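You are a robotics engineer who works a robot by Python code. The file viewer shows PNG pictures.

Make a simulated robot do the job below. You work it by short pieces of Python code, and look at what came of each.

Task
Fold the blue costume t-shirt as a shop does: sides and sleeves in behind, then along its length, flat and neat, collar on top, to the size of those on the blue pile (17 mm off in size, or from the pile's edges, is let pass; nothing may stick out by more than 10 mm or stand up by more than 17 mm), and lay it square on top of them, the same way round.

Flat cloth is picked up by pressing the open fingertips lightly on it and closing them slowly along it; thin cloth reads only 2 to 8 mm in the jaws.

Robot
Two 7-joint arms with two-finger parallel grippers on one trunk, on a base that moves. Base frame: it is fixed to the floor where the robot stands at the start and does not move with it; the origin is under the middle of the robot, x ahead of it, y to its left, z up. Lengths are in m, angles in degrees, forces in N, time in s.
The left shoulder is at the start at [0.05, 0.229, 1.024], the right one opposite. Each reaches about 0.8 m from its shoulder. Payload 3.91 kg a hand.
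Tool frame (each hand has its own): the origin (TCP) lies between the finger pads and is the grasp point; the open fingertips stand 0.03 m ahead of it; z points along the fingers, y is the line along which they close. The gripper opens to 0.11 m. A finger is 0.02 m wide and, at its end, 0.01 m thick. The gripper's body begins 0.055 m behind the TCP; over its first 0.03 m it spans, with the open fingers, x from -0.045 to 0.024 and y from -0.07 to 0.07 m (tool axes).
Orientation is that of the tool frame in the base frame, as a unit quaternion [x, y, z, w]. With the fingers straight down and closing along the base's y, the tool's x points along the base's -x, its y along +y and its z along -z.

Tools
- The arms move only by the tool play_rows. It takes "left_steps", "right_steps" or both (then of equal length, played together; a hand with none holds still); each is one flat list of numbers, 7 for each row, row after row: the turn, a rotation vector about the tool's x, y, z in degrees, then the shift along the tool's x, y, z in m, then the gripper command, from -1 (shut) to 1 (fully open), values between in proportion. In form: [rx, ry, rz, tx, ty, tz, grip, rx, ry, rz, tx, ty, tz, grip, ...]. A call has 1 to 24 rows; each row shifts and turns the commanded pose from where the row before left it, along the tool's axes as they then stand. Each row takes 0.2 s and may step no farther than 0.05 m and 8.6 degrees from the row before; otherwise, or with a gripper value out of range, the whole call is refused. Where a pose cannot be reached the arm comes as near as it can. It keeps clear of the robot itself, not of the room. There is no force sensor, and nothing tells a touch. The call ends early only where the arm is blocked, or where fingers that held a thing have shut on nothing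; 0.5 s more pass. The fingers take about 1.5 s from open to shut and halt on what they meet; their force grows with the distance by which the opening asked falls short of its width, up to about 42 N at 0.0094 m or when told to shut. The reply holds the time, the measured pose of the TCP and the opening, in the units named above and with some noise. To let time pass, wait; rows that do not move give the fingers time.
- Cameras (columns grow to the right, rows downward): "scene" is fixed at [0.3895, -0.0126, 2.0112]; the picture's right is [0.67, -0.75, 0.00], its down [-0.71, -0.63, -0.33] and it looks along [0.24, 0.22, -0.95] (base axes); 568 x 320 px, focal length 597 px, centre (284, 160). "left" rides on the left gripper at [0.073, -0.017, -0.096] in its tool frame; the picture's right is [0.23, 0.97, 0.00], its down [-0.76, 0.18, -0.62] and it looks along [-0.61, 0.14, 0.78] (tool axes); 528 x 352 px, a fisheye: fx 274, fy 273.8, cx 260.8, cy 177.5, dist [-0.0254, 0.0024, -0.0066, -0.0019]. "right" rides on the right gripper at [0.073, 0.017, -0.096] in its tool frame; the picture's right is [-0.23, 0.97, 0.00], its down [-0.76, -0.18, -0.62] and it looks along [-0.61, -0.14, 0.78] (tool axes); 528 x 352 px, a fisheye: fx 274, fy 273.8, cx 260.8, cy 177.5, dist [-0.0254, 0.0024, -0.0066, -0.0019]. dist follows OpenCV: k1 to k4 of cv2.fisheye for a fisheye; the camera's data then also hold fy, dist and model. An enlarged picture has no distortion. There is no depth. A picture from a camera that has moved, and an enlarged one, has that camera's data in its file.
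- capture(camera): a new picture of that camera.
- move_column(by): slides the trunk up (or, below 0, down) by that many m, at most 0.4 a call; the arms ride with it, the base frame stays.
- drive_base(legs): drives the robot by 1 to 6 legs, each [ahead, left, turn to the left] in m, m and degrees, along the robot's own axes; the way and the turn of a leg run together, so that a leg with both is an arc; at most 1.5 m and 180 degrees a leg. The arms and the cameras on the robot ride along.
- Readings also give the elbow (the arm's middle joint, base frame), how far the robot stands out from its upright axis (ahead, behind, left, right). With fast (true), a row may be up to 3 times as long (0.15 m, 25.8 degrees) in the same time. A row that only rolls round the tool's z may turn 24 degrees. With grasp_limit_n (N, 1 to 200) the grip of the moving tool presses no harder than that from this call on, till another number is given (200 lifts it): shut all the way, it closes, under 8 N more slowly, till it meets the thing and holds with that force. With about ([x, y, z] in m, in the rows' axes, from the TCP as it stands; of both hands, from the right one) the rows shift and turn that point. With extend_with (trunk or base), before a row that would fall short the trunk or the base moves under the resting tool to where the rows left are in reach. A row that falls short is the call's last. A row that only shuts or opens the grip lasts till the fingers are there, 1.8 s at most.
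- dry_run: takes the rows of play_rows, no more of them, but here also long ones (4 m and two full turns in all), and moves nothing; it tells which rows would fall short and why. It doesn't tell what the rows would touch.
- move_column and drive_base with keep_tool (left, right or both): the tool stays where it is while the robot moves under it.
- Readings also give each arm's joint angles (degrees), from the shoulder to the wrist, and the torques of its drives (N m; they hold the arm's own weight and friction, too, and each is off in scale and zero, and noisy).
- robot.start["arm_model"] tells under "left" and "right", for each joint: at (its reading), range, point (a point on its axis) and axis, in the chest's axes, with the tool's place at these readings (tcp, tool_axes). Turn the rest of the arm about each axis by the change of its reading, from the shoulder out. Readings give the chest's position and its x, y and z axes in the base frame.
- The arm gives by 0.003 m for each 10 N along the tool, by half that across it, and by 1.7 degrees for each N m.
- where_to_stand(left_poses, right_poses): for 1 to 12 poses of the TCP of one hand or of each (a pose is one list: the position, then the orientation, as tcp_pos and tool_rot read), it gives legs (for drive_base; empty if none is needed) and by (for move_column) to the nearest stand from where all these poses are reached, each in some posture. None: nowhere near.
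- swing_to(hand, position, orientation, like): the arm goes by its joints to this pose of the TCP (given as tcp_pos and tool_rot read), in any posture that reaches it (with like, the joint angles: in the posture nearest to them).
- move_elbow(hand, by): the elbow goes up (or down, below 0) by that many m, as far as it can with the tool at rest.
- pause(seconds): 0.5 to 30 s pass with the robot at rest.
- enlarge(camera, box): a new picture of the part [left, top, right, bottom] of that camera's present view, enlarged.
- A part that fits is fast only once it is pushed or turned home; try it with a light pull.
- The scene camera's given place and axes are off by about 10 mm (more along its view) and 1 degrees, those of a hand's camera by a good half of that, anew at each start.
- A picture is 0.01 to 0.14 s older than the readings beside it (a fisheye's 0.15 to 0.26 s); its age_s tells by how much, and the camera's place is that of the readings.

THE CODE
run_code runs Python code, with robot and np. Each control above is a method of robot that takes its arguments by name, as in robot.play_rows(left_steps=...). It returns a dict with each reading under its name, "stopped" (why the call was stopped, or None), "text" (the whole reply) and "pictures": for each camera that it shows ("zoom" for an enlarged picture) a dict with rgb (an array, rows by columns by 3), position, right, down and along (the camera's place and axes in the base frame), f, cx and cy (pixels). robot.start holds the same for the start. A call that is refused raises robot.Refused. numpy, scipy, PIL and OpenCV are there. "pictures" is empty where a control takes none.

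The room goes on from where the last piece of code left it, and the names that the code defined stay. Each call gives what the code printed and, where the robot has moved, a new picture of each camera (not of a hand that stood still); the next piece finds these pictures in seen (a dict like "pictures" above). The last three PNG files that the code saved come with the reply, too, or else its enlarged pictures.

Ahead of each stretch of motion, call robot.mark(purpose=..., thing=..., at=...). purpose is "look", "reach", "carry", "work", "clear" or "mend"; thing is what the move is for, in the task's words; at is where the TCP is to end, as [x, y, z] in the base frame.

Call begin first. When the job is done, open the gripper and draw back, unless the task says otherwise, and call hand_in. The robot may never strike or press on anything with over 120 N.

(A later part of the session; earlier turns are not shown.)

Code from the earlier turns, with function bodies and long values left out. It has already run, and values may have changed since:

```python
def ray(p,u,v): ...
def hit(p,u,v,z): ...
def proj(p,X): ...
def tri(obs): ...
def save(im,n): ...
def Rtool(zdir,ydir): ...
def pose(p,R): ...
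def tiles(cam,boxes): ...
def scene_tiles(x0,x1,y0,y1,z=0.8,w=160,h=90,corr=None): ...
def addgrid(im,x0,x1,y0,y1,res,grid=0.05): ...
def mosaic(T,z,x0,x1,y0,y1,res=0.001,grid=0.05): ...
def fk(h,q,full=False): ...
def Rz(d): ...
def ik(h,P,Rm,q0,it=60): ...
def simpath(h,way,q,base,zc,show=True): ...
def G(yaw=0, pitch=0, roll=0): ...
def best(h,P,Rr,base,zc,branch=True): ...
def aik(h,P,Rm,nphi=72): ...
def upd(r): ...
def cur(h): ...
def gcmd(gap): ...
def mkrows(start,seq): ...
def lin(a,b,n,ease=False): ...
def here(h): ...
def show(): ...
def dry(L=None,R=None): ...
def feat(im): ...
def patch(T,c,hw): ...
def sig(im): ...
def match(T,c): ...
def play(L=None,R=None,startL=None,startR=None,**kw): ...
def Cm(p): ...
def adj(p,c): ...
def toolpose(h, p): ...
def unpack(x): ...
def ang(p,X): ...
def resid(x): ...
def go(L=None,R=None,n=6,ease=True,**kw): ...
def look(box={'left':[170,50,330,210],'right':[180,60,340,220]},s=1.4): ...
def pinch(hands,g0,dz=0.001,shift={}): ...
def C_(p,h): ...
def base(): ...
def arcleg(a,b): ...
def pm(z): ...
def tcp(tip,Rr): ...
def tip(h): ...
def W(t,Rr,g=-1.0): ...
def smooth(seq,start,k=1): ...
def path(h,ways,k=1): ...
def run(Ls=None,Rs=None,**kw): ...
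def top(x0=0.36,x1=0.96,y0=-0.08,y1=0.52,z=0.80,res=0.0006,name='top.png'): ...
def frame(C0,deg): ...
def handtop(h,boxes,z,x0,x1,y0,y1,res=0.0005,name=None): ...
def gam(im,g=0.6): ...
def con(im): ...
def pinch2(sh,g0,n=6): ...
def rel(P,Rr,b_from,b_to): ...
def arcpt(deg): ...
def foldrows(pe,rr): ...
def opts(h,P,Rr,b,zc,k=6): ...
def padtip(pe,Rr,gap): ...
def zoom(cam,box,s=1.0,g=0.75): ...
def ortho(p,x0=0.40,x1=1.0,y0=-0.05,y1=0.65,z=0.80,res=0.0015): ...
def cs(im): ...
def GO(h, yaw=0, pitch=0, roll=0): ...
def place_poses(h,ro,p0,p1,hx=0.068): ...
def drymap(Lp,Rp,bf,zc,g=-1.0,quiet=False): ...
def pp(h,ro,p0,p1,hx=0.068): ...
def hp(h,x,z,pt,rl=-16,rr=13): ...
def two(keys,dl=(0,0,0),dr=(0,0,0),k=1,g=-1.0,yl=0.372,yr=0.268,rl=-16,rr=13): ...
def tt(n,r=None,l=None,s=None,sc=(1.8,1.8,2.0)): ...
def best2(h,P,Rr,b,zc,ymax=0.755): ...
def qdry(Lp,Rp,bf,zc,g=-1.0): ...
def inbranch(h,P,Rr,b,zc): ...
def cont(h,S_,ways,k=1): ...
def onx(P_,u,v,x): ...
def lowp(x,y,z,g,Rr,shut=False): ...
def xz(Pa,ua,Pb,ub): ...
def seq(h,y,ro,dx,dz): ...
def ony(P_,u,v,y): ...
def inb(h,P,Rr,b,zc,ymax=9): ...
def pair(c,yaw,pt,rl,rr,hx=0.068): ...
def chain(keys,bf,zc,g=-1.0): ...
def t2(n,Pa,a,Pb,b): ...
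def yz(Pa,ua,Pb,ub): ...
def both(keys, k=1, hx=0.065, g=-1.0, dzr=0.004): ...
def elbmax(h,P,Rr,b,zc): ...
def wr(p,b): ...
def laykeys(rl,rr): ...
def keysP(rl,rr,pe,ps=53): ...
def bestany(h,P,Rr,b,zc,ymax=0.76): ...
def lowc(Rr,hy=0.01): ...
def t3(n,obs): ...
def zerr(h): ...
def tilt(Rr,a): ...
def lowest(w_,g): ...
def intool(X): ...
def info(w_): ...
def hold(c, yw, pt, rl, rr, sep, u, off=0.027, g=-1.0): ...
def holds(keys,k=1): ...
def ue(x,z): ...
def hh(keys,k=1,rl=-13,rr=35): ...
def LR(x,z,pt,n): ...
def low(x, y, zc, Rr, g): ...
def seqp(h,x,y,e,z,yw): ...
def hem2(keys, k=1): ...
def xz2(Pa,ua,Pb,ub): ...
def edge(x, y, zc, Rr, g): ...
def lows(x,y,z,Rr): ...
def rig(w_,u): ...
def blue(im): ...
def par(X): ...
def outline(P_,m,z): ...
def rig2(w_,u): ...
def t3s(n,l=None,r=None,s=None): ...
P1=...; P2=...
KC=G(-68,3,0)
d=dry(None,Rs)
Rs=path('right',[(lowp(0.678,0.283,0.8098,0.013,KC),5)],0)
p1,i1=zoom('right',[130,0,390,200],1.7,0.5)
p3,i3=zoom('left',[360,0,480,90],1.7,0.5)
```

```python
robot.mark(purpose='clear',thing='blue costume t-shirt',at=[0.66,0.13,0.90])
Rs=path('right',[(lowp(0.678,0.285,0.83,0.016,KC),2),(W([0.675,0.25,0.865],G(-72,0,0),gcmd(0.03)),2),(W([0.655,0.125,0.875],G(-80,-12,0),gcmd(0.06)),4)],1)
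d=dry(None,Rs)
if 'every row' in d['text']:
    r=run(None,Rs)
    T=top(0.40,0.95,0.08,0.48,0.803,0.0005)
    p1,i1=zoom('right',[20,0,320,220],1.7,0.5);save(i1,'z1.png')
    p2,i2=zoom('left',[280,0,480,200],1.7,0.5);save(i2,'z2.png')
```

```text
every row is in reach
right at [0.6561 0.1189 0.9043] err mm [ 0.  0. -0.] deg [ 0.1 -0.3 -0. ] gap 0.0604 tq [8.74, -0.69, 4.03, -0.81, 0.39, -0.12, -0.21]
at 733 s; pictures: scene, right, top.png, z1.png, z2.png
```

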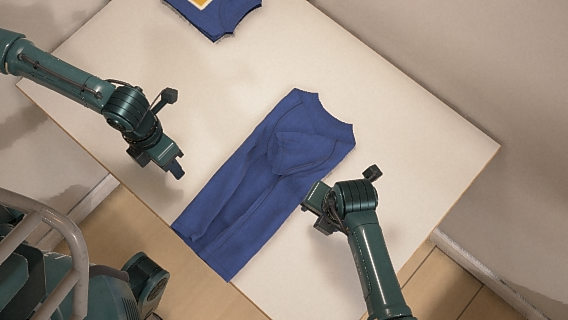

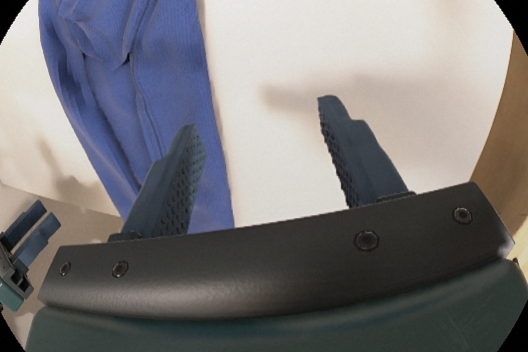

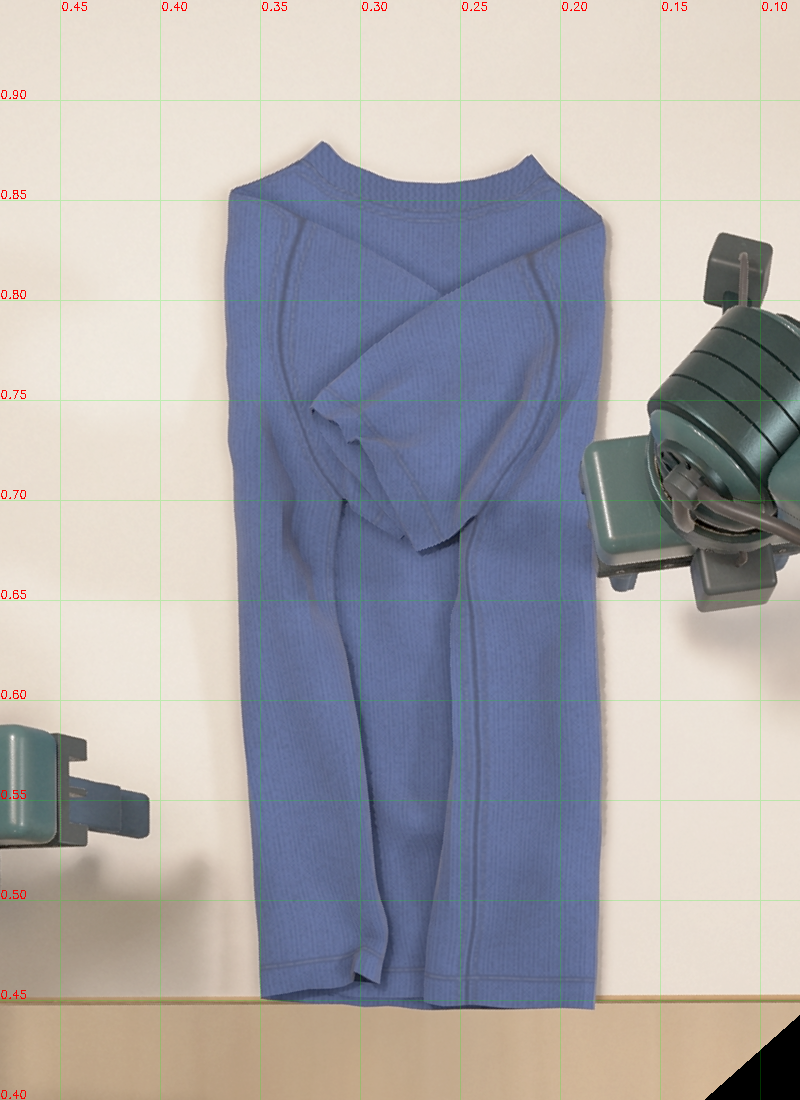

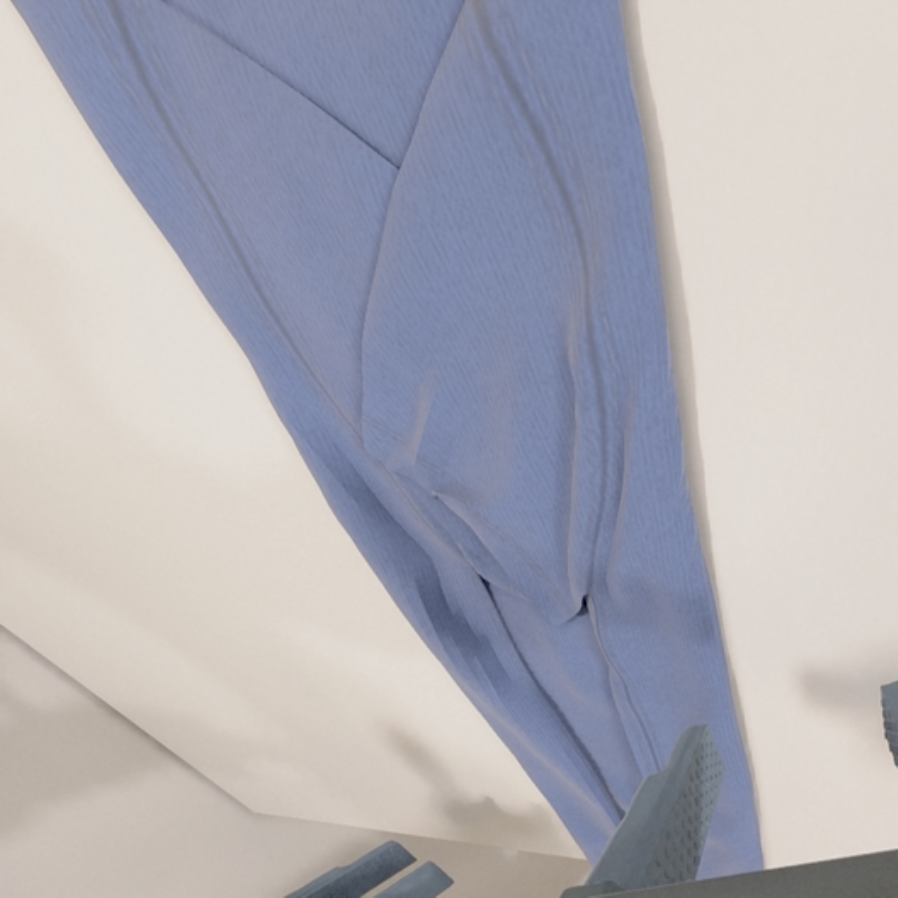

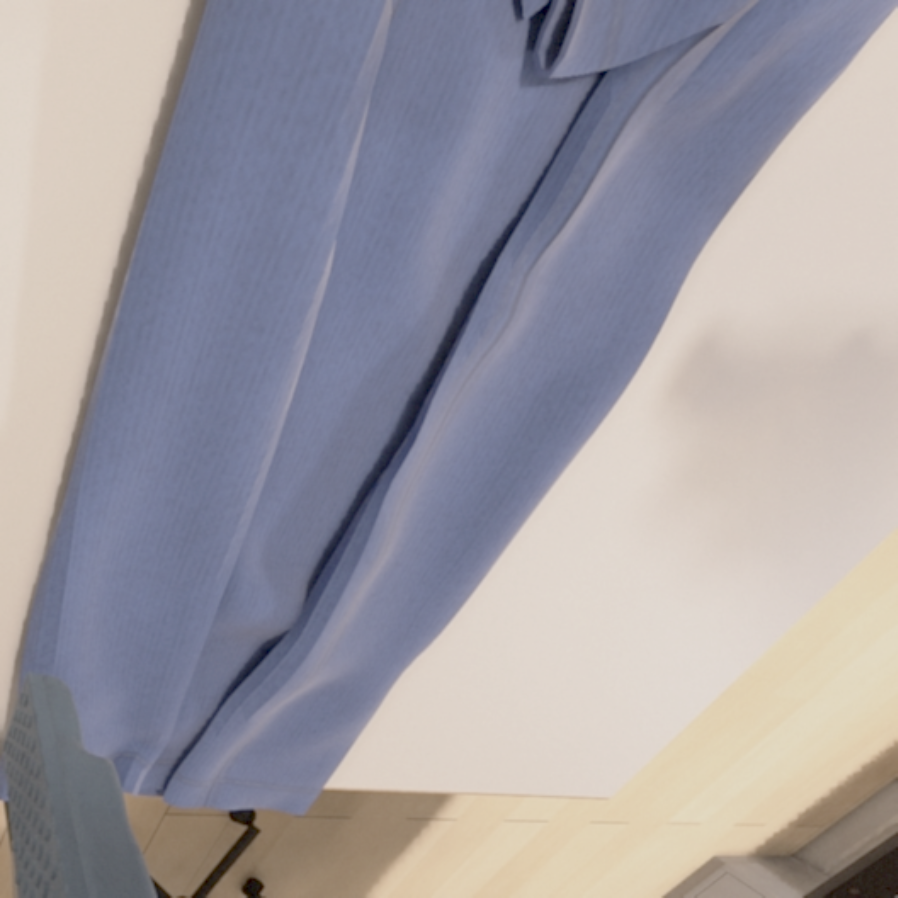

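```python
g1=0.10
PL=G(2,0,-4);PR=G(0,0,4)
Ls=path('left',[(W([0.60,0.385,0.868],G(-50,6,-3),gcmd(0.07)),6),(low(0.725,0.359,0.84,PL,g1),7),(low(0.728,0.359,0.812,PL,g1),2),(low(0.728,0.359,0.8003,PL,g1),2)],1)
Rs=path('right',[(W([0.60,0.15,0.868],G(-42,-6,3),gcmd(0.08)),6),(low(0.525,0.187,0.843,PR,g1),7),(low(0.523,0.187,0.816,PR,g1),2),(low(0.523,0.187,0.8038,PR,g1),2)],1)
d=dry(Ls,Rs)
if 'every row' in d['text']:
    robot.mark(purpose='work',thing='blue costume t-shirt (crease the side folds)',at=[0.728,0.361,0.831])
    r=run(Ls,Rs);print(zerr('left'),zerr('right'));show()
    look({'left':[100,20,430,230],'right':[100,0,430,220]},1.4)
```

```text
every row is in reach
left at [0.7289 0.3604 0.8324] err mm [ 1.  -0.7  1.5] deg [-0.1  0.3 -0.3] gap 0.0999 tq [17.83, 0.35, 5.93, -0.4, 0.07, 0.17, -0.07]
right at [0.5233 0.1852 0.8352] err mm [0.3 0.3 0.8] deg [-0.  -0.4 -0. ] gap 0.1003 tq [6.47, -0.03, 2.74, 0.25, 0.17, -0.03, -0.18]
[ 1.  -0.7  1.5] [0.3 0.3 0.8]
left [0.7289, 0.3604, 0.8324] [0.696, 0.717, -0.027, 0.024] gap 0.0999 q [85.1, 17.6, -103.4, 66.2, 94.7, -71.6, -40.2] tq [17.83, 0.35, 5.93, -0.4, 0.07, 0.17, -0.07] elb [0.5249, 0.579, 1.1009]
right [0.5233, 0.1852, 0.8352] [0.707, 0.707, 0.027, -0.022] gap 0.1003 q [91.3, 33.3, -113.0, 119.9, -100.9, 66.2, -1.6] tq [6.47, -0.03, 2.74, 0.25, 0.17, -0.03, -0.18] elb [0.4941, -0.1092, 1.13]
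base [0.1741, 0.2783, -0.1] chest [0.1744, 0.2751, 1.1313] out [0.62, 0.3, 0.37, 0.45] t 736.6
at 737 s; pictures: scene, right, left, look.png
```

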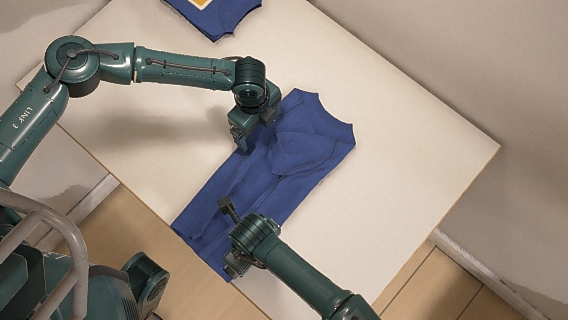

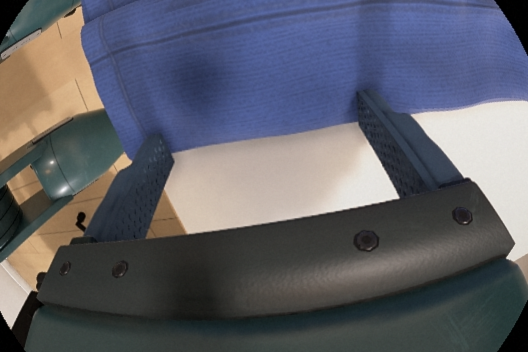

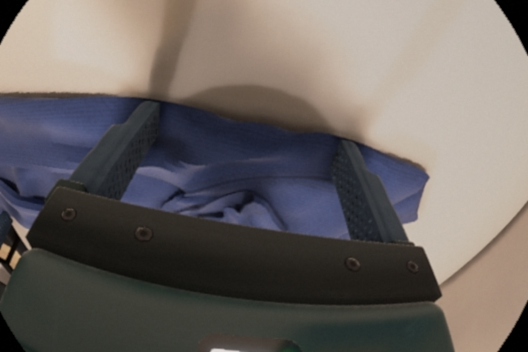

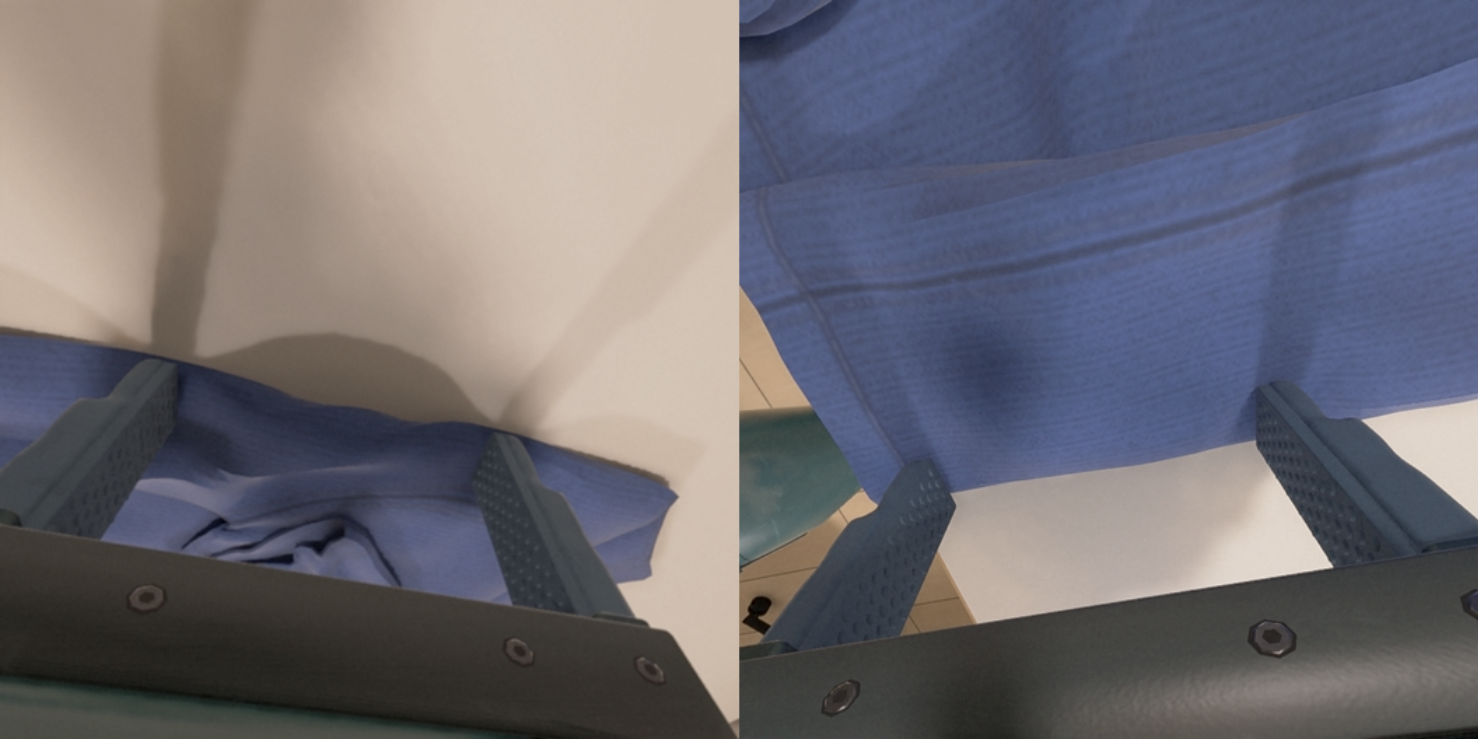

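```python
PL2=G(2,0,-7);PR2=G(0,0,8)
Ls=path('left',[(low(0.728,0.359,0.826,PL,g1),2),(low(0.59,0.357,0.83,PL2,g1),5),(low(0.578,0.356,0.814,PL2,g1),2),(low(0.578,0.356,0.8003,PL2,g1),2),(low(0.578,0.356,0.8003,PL2,g1),1),
  (low(0.578,0.356,0.822,PL2,g1),2),(low(0.53,0.352,0.824,PL,g1),4),(low(0.522,0.351,0.812,PL,g1),2),(low(0.522,0.351,0.8003,PL,g1),2)],0)
Rs=path('right',[(low(0.523,0.187,0.828,PR,g1),2),(low(0.57,0.187,0.83,PR2,g1),5),(low(0.578,0.188,0.817,PR2,g1),2),(low(0.578,0.188,0.8035,PR2,g1),2),(low(0.578,0.188,0.8035,PR2,g1),1),
  (low(0.58,0.188,0.828,PR2,g1),2),(low(0.725,0.188,0.832,PR,g1),4),(low(0.738,0.188,0.817,PR,g1),2),(low(0.738,0.188,0.8035,PR,g1),2)],0)
d=dry(Ls,Rs)
if 'every row' in d['text']:
    robot.mark(purpose='work',thing='blue costume t-shirt (crease the side folds)',at=[0.522,0.353,0.831])
    r=run(Ls,Rs);print(zerr('left'),zerr('right'));show()
    T=top(0.40,0.95,0.08,0.48,0.803,0.0005)
    look({'left':[100,20,430,230],'right':[100,0,430,220]},1.4)
```

```text
every row is in reach
left at [0.5226 0.3529 0.8326] err mm [ 0.7 -0.2  1.7] deg [-0.2  0.1  0. ] gap 0.0999 tq [11.95, 0.68, 5.3, 0.33, 0.11, 0.1, -0.08]
right at [0.7389 0.1854 0.836 ] err mm [ 0.9 -0.5  1.9] deg [ 0.3 -0.2  0.1] gap 0.1003 tq [9.19, 0.13, 1.78, -0.39, -0.05, -0.22, -0.2]
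[ 0.7 -0.2  1.7] [ 0.9 -0.5  1.9]
left [0.5226, 0.3529, 0.8326] [0.694, 0.719, -0.026, 0.026] gap 0.0999 q [88.4, 31.5, -110.7, 118.5, 78.1, -67.7, 1.1] tq [11.95, 0.68, 5.3, 0.33, 0.11, 0.1, -0.08] elb [0.4991, 0.6498, 1.119]
right [0.7389, 0.1854, 0.836] [0.706, 0.707, 0.028, -0.025] gap 0.1003 q [86.1, 16.7, -105.3, 63.3, -82.9, 70.5, -44.4] tq [9.19, 0.13, 1.78, -0.39, -0.05, -0.22, -0.2] elb [0.5261, -0.024, 1.1081]
base [0.1741, 0.2783, -0.1] chest [0.1744, 0.275, 1.134] out [0.63, 0.3, 0.44, 0.37] t 741.5
at 741 s; pictures: scene, right, left, top.png, look.png
```

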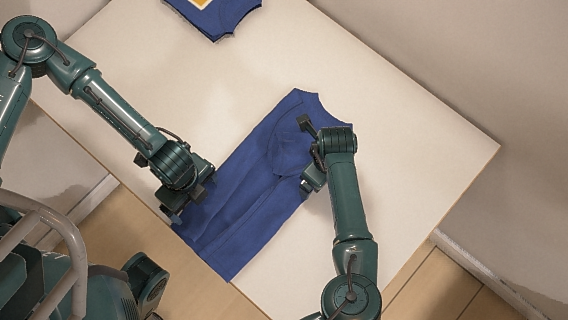

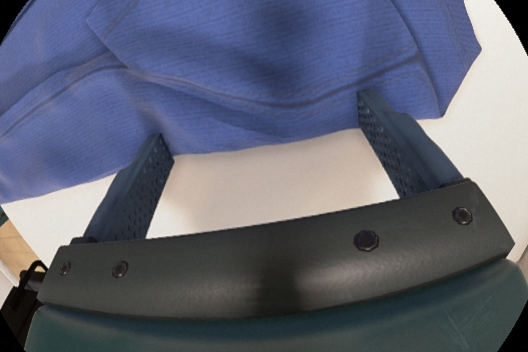

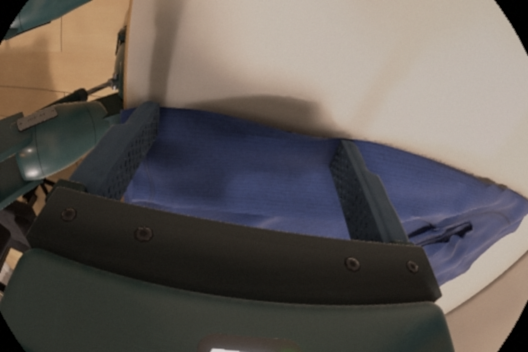

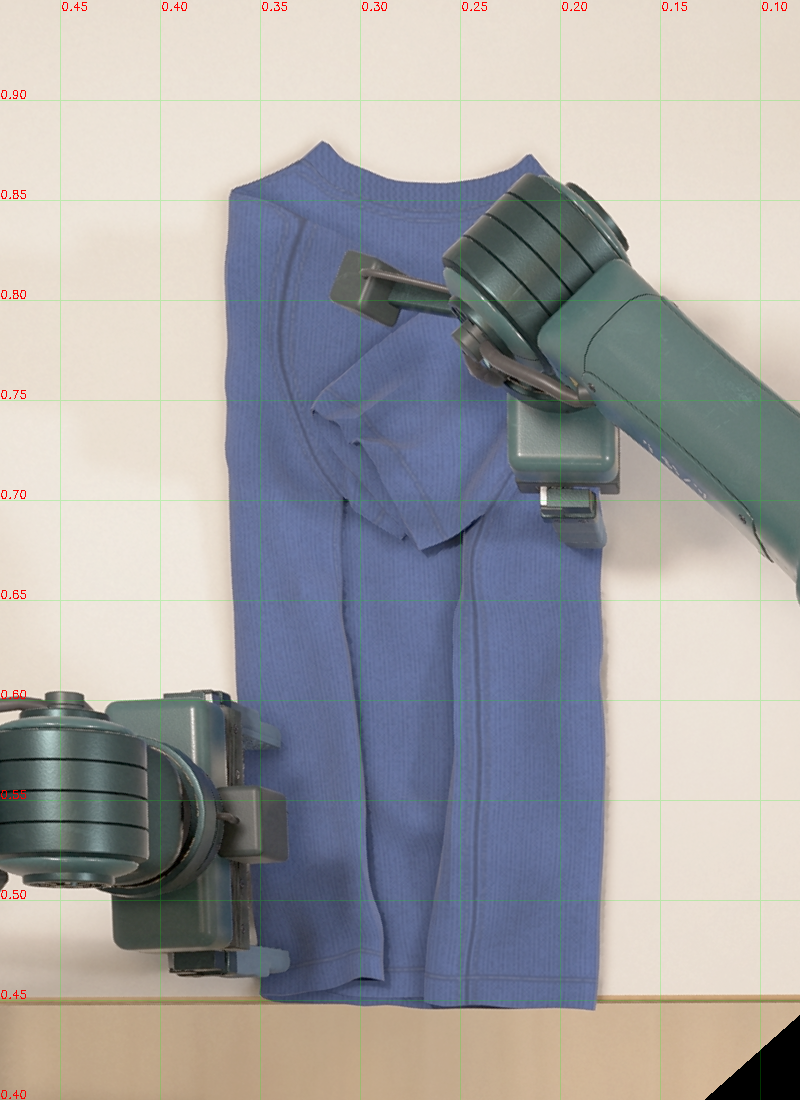

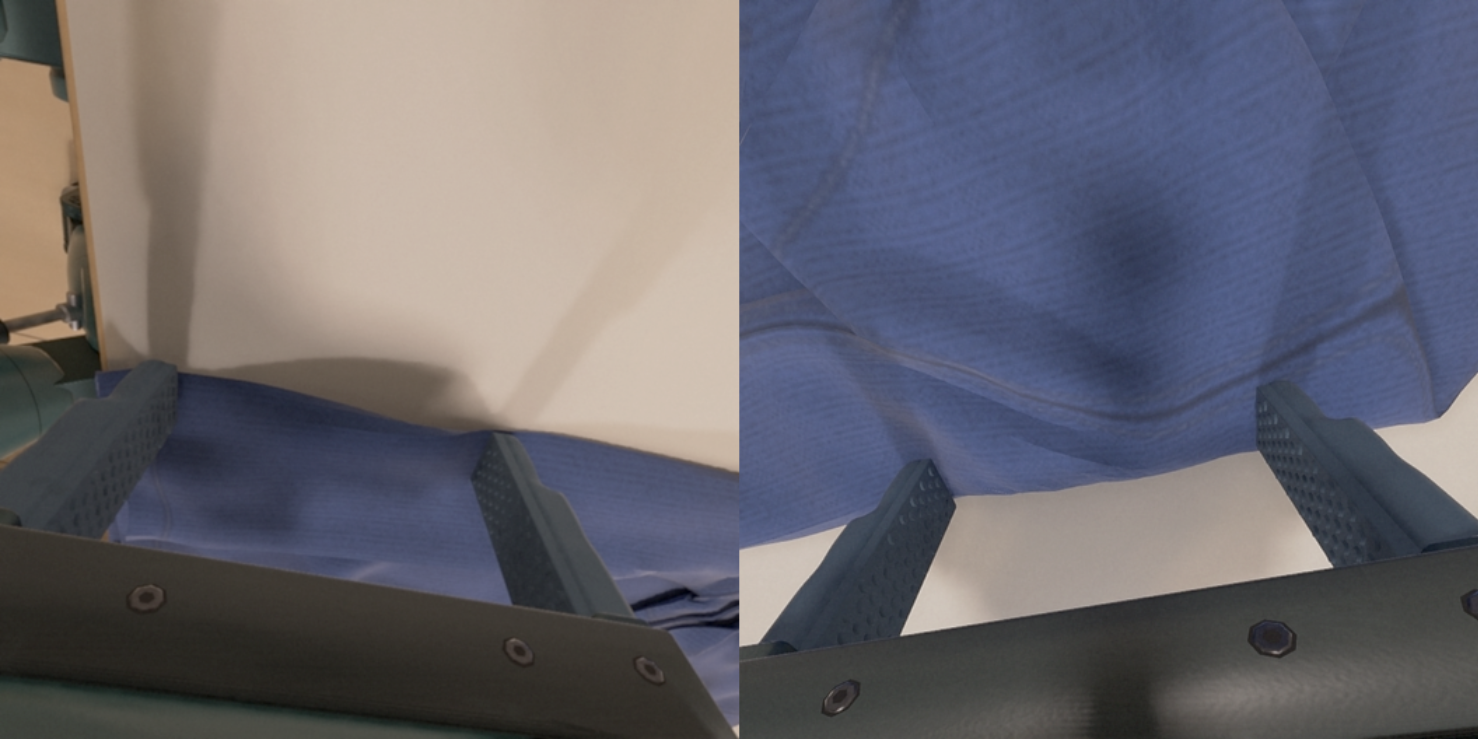

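```python
Ls=path('left',[(low(0.522,0.351,0.818,PL,g1),2),(low(0.549,0.351,0.816,PL,g1),2),(low(0.551,0.351,0.8005,PL,g1),3),(low(0.551,0.351,0.8005,PL,g1),1),(low(0.526,0.352,0.8005,PL,g1),6)],0)
Rs=path('right',[(low(0.738,0.188,0.804,PR,g1),8),(low(0.720,0.187,0.804,G(1,0,4),g1),6)],0)
d=dry(Ls,Rs)
if 'every row' in d['text']:
    robot.mark(purpose='work',thing='blue costume t-shirt (draw the hem over the table edge)',at=[0.526,0.354,0.831])
    r=run(Ls,Rs);print(zerr('left'),zerr('right'))
    T=top(0.38,0.93,0.08,0.48,0.803,0.0005)
    look({'left':[40,20,430,230],'right':[0,0,430,260]},1.4)
```

```text
every row is in reach
left at [0.5274 0.3534 0.833 ] err mm [ 1.5 -0.7  1.9] deg [-0.3 -0.   0. ] gap 0.0999 tq [11.95, 0.66, 4.59, 0.83, 0.16, -0.09, -0.01]
right at [0.7211 0.1851 0.8363] err mm [1.1 0.2 1.7] deg [ 0.1 -0.1  0.1] gap 0.1003 tq [9.35, 0.3, 2.79, -0.71, 0.34, 0.1, -0.21]
[ 1.5 -0.7  1.9] [1.1 0.2 1.7]
at 745 s; pictures: scene, right, left, top.png, look.png
```

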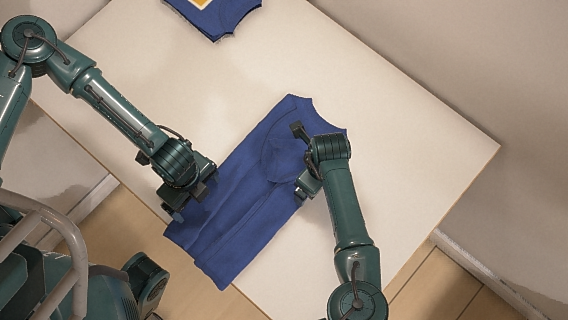

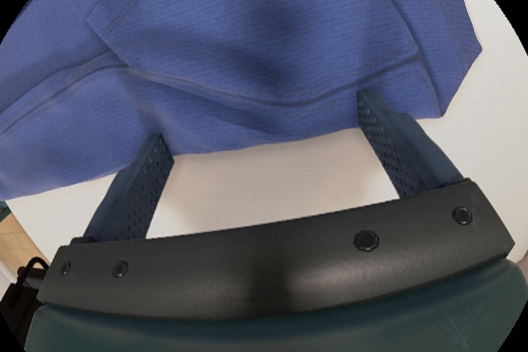

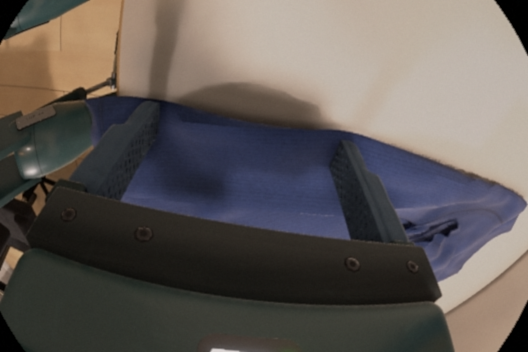

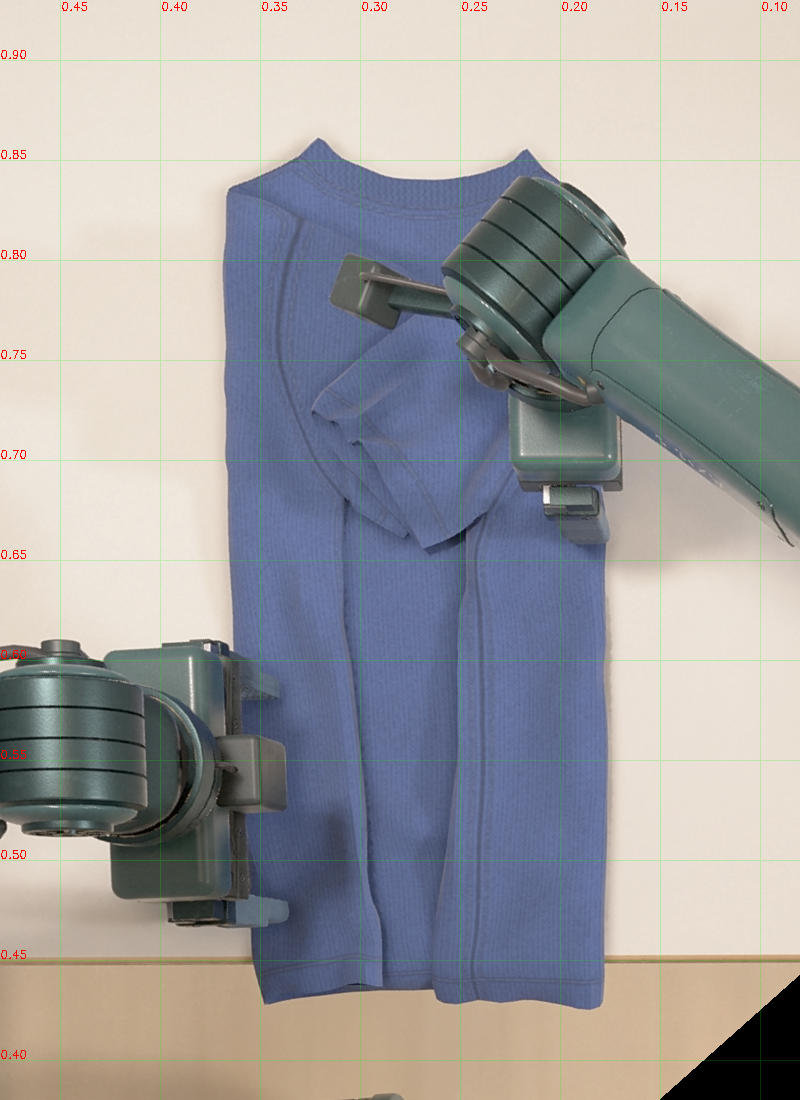

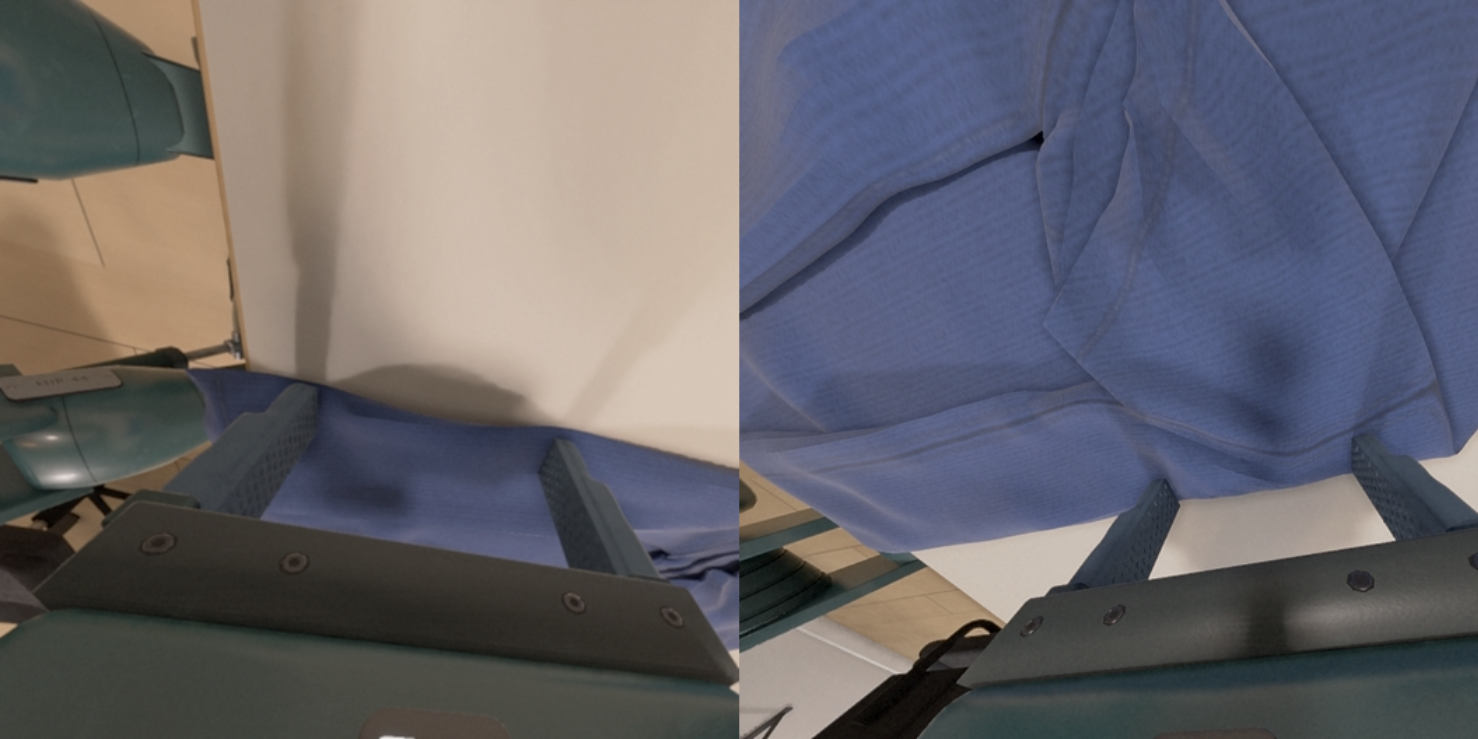

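```python
Ls=path('left',[(low(0.526,0.352,0.825,PL,g1),2),(W([0.515,0.348,0.862],G(1,2,-8),gcmd(0.085)),2),(W([0.50,0.345,0.872],G(0,6,-11),gcmd(0.07)),2)],0)
Rs=path('right',[(low(0.720,0.187,0.83,G(1,0,4),g1),2),(W([0.715,0.187,0.868],G(0,6,8),gcmd(0.085)),2),(W([0.70,0.187,0.878],G(-2,14,10),gcmd(0.07)),2)],0)
d=dry(Ls,Rs)
if 'every row' in d['text']:
    robot.mark(purpose='reach',thing='blue costume t-shirt (overhanging hem corners)',at=[0.39,0.343,0.84])
    r=run(Ls,Rs)
    r=upd(robot.drive_base(legs=[arcleg(base(),(-0.06,0.265,0))],keep_tool='left'));CMD={}
    if not r['stopped']:
        r=upd(robot.move_column(by=-0.10,keep_tool='both'));CMD={}
    show();print(tip('left'),tip('right'))
    KL2=G(-2,50,-12);KR2=G(-2,50,10)
    Ls=path('left',[(W([0.44,0.340,0.855],G(-1,30,-12),gcmd(0.07)),4),(lowp(0.398,0.339,0.80,0.07,KL2),4)],1)
    Rs=path('right',[(W([0.425,0.19,0.858],G(-2,34,10),gcmd(0.07)),4),(lowp(0.394,0.191,0.803,0.07,KR2),4)],1)
    d=dry(Ls,Rs)
    if 'every row' in d['text'] and not r['stopped']:
        r=run(Ls,Rs)
    T=top(0.38,0.93,0.08,0.48,0.803,0.0005)
    p1,i1=zoom('right',[100,30,340,250],1.7,0.45);save(i1,'z1.png')
    p2,i2=zoom('left',[120,30,400,250],1.7,0.45);save(i2,'z2.png')
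```

```text
every row is in reach
left at [0.4979 0.3502 0.9019] err mm [ 1.  -0.5  0.6] deg [-0.1  0.2  0.1] gap 0.0699 tq [11.95, 0.5, 6.32, -0.03, 0.05, 0.2, -0.07]
right at [0.6925 0.182  0.9079] err mm [-0.2 -0.   1.2] deg [ 0.2 -0.  -0. ] gap 0.0699 tq [8.9, -0.44, 4.45, -1.09, 0.03, -0.18, -0.27]
left [0.5079, 0.352, 0.9018] [0.705, 0.7, -0.029, 0.105] gap 0.0699 q [100.8, 25.2, -96.3, 76.8, 102.1, -78.2, -39.8] tq [19.18, 0.04, 7.62, -0.98, 0.16, 0.17, -0.06] elb [0.2829, 0.608, 1.081]
right [0.4685, 0.1727, 0.9083] [0.702, 0.696, 0.149, 0.026] gap 0.0699 q [106.7, 32.7, -101.3, 96.0, -84.5, 71.1, -26.1] tq [9.01, -0.89, 3.99, -1.81, 0.06, -0.24, -0.23] elb [0.263, -0.1151, 1.103]
base [-0.05, 0.2667, 0.3] chest [-0.0496, 0.2637, 1.0289] out [0.61, 0.3, 0.41, 0.44] t 754.0
[0.51108683 0.34633422 0.87251275] [0.47586093 0.17782662 0.87967249]
every row is in reach
left at [0.3978 0.345  0.8453] err mm [-0.4 -0.2 -0.4] deg [-0.3  0.1  0. ] gap 0.0699 tq [12.84, 0.06, 6.95, 0.36, -0.38, -0.15, -0.04]
right at [0.3937 0.1857 0.8479] err mm [ 0.  -0.1 -0.9] deg [ 0.3 -0.1 -0.1] gap 0.0699 tq [6.95, 0.66, 3.1, -0.33, -0.67, 0.01, -0.31]
at 756 s; pictures: scene, right, left, top.png, z1.png, z2.png
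```

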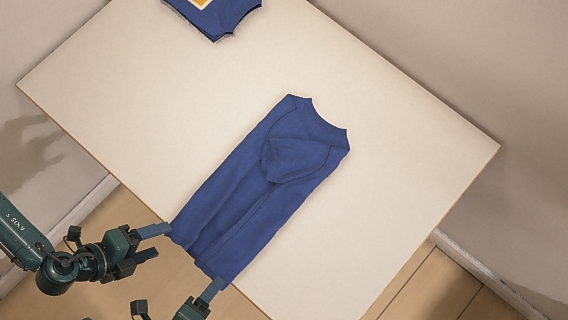

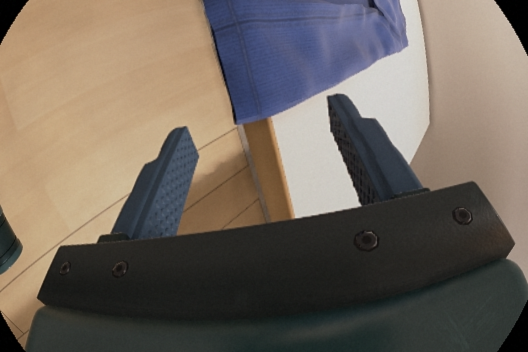

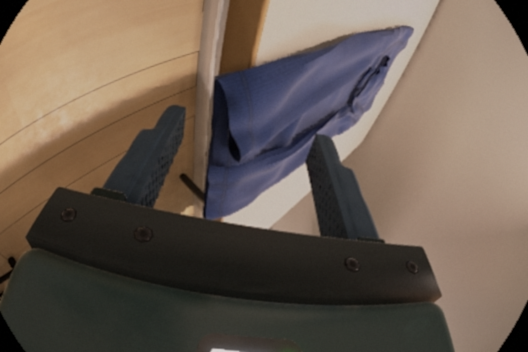

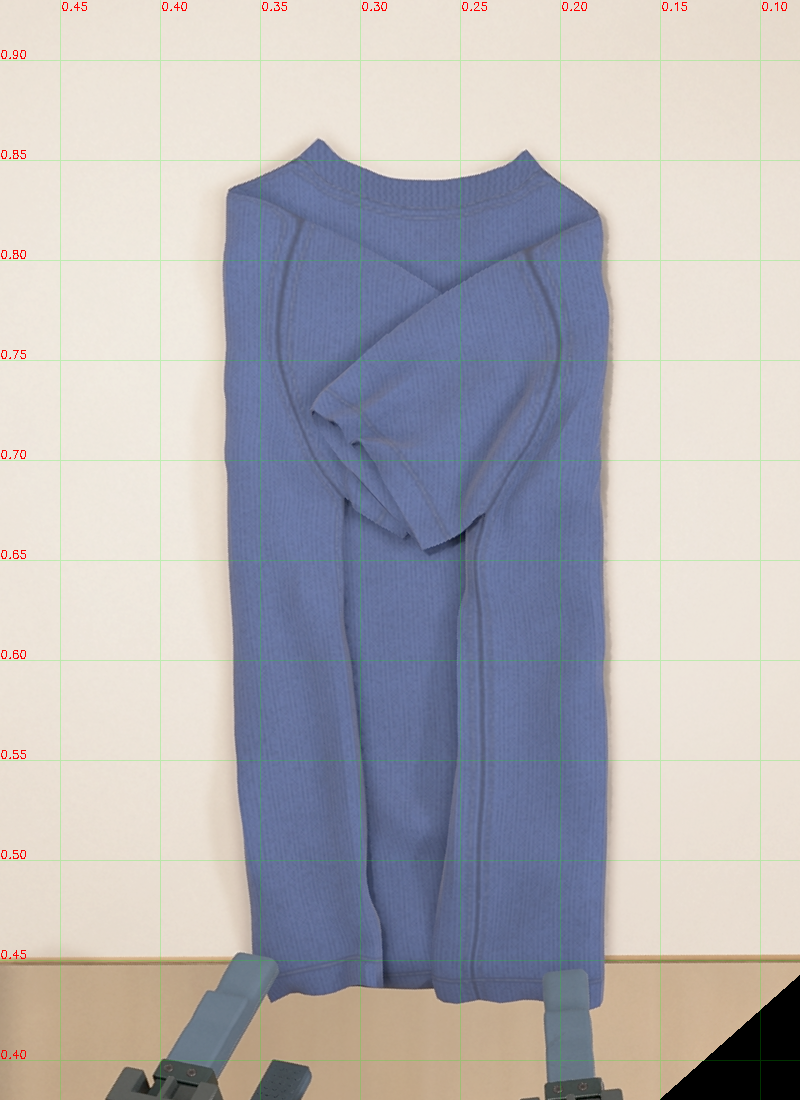

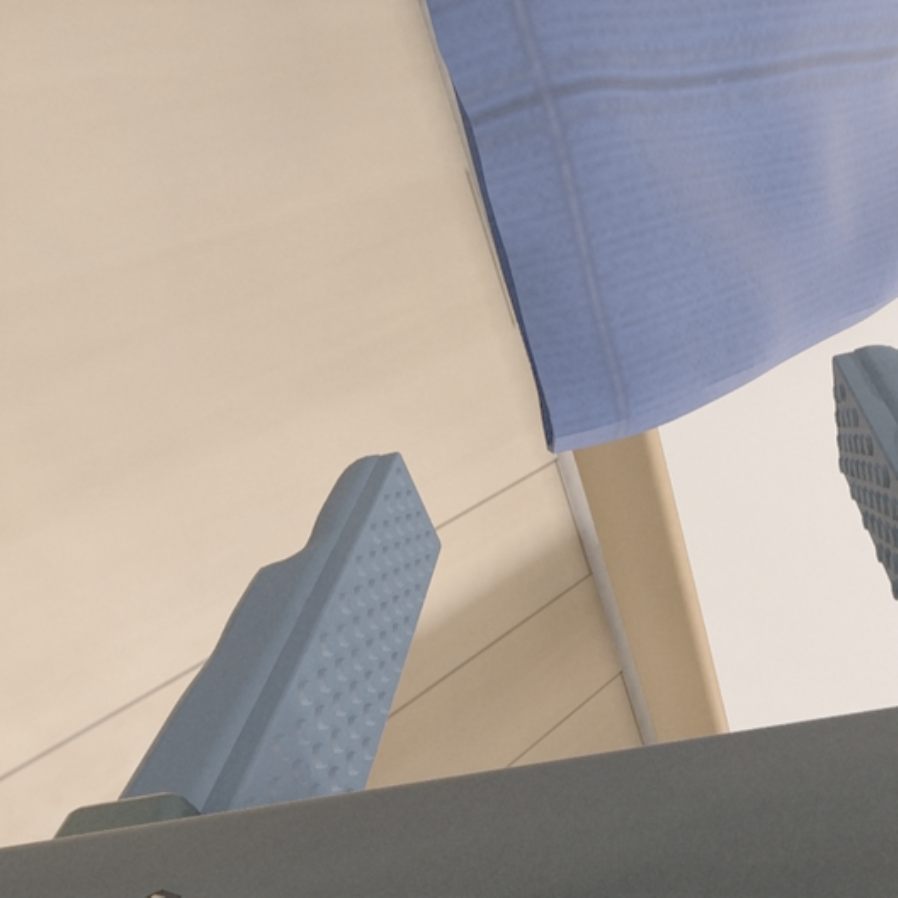

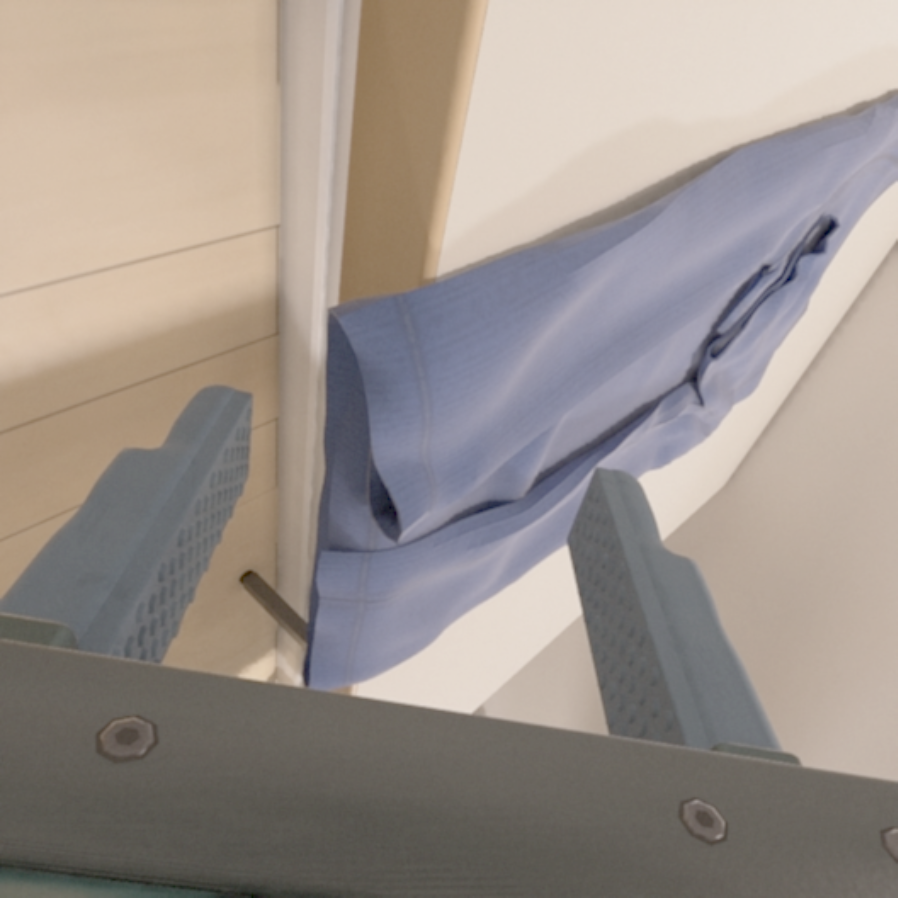

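```python
P1=C_(p1,'right');P2=C_(p2,'left')
print('L corner',ony(P2,330/1.7,310/1.7,0.347),'L low edge',ony(P2,328/1.7,400/1.7,0.325),ony(P2,325/1.7,500/1.7,0.29),'top',ony(P2,368/1.7,400/1.7,0.325))
print('table edge L',hit(P2,440/1.7,270/1.7,0.7965),' R',hit(P1,662/1.7,430/1.7,0.7965))
print('R corner',ony(P1,553/1.7,450/1.7,0.179),ony(P1,520/1.7,320/1.7,0.205))
t3('Rc',[(P1,(553,450),1.7),(P2,(308,685),1.7)])
print(proj(P2,tip('left')+cur('left')[1].apply([0,0.035,0]))*1.7,proj(P2,tip('left')-cur('left')[1].apply([0,0.035,0]))*1.7)
```

```text
L corner [0.4317 0.347  0.7825] L low edge [0.4294 0.325  0.7866] [0.4295 0.29   0.7885] top [0.438 0.325 0.792]
table edge L [0.45090056 0.35913706 0.7965    ]  R [0.4600896  0.17545828 0.7965    ]
R corner [0.4388 0.179  0.7824] [0.4519 0.205  0.7682]
Rc [0.4294 0.1826 0.7909] [array([-5.4,  2. ]), array([ 3. , -0.3])]
[578.56176993 503.16457432] [253.89206666 436.478158  ]
at 756 s; pictures: none, as the robot has not moved
```

```python
yl,yr=0.339,0.1915
Ls=path('left',[(lowp(0.404,yl,0.775,0.07,KL2),2),(lowp(0.418,yl,0.764,0.072,KL2),2),(lowp(0.445,yl,0.764,0.072,KL2),2),(lowp(0.444,yl,0.776,0.06,KL2),2),(lowp(0.443,yl,0.788,0.046,KL2),2),(lowp(0.4445,yl,0.797,0.032,KL2),2)],0)
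Rs=path('right',[(lowp(0.403,yr,0.778,0.07,KR2),2),(lowp(0.419,yr,0.768,0.072,KR2),2),(lowp(0.447,yr,0.768,0.072,KR2),2),(lowp(0.446,yr,0.780,0.06,KR2),2),(lowp(0.445,yr,0.792,0.046,KR2),2),(lowp(0.4465,yr,0.801,0.032,KR2),2)],0)
d=dry(Ls,Rs)
if 'every row' in d['text']:
    robot.mark(purpose='reach',thing='blue costume t-shirt (overhanging hem corners)',at=[0.433,0.345,0.828])
    r=run(Ls,Rs)
    p1,i1=zoom('right',[165,40,325,200],1.7,0.45);save(i1,'z1.png')
    p2,i2=zoom('left',[170,70,330,230],1.7,0.45);save(i2,'z2.png')
    p3,i3=zoom('scene',[148,215,248,305],2.2,0.55);save(i3,'z3.png')
```

```text
every row is in reach
left at [0.432  0.3451 0.8282] err mm [-0.5 -0.6  0.1] deg [0.  0.2 0. ] gap 0.0315 tq [14.0, 0.16, 7.15, 0.28, -0.42, 0.01, -0.03]
right at [0.4345 0.1868 0.8312] err mm [ 0.5  0.1 -1. ] deg [-0.   0.3 -0.2] gap 0.0323 tq [6.98, -0.49, 3.75, -0.2, -0.79, 0.09, -0.15]
at 759 s; pictures: scene, right, left, z1.png, z2.png, z3.png
```

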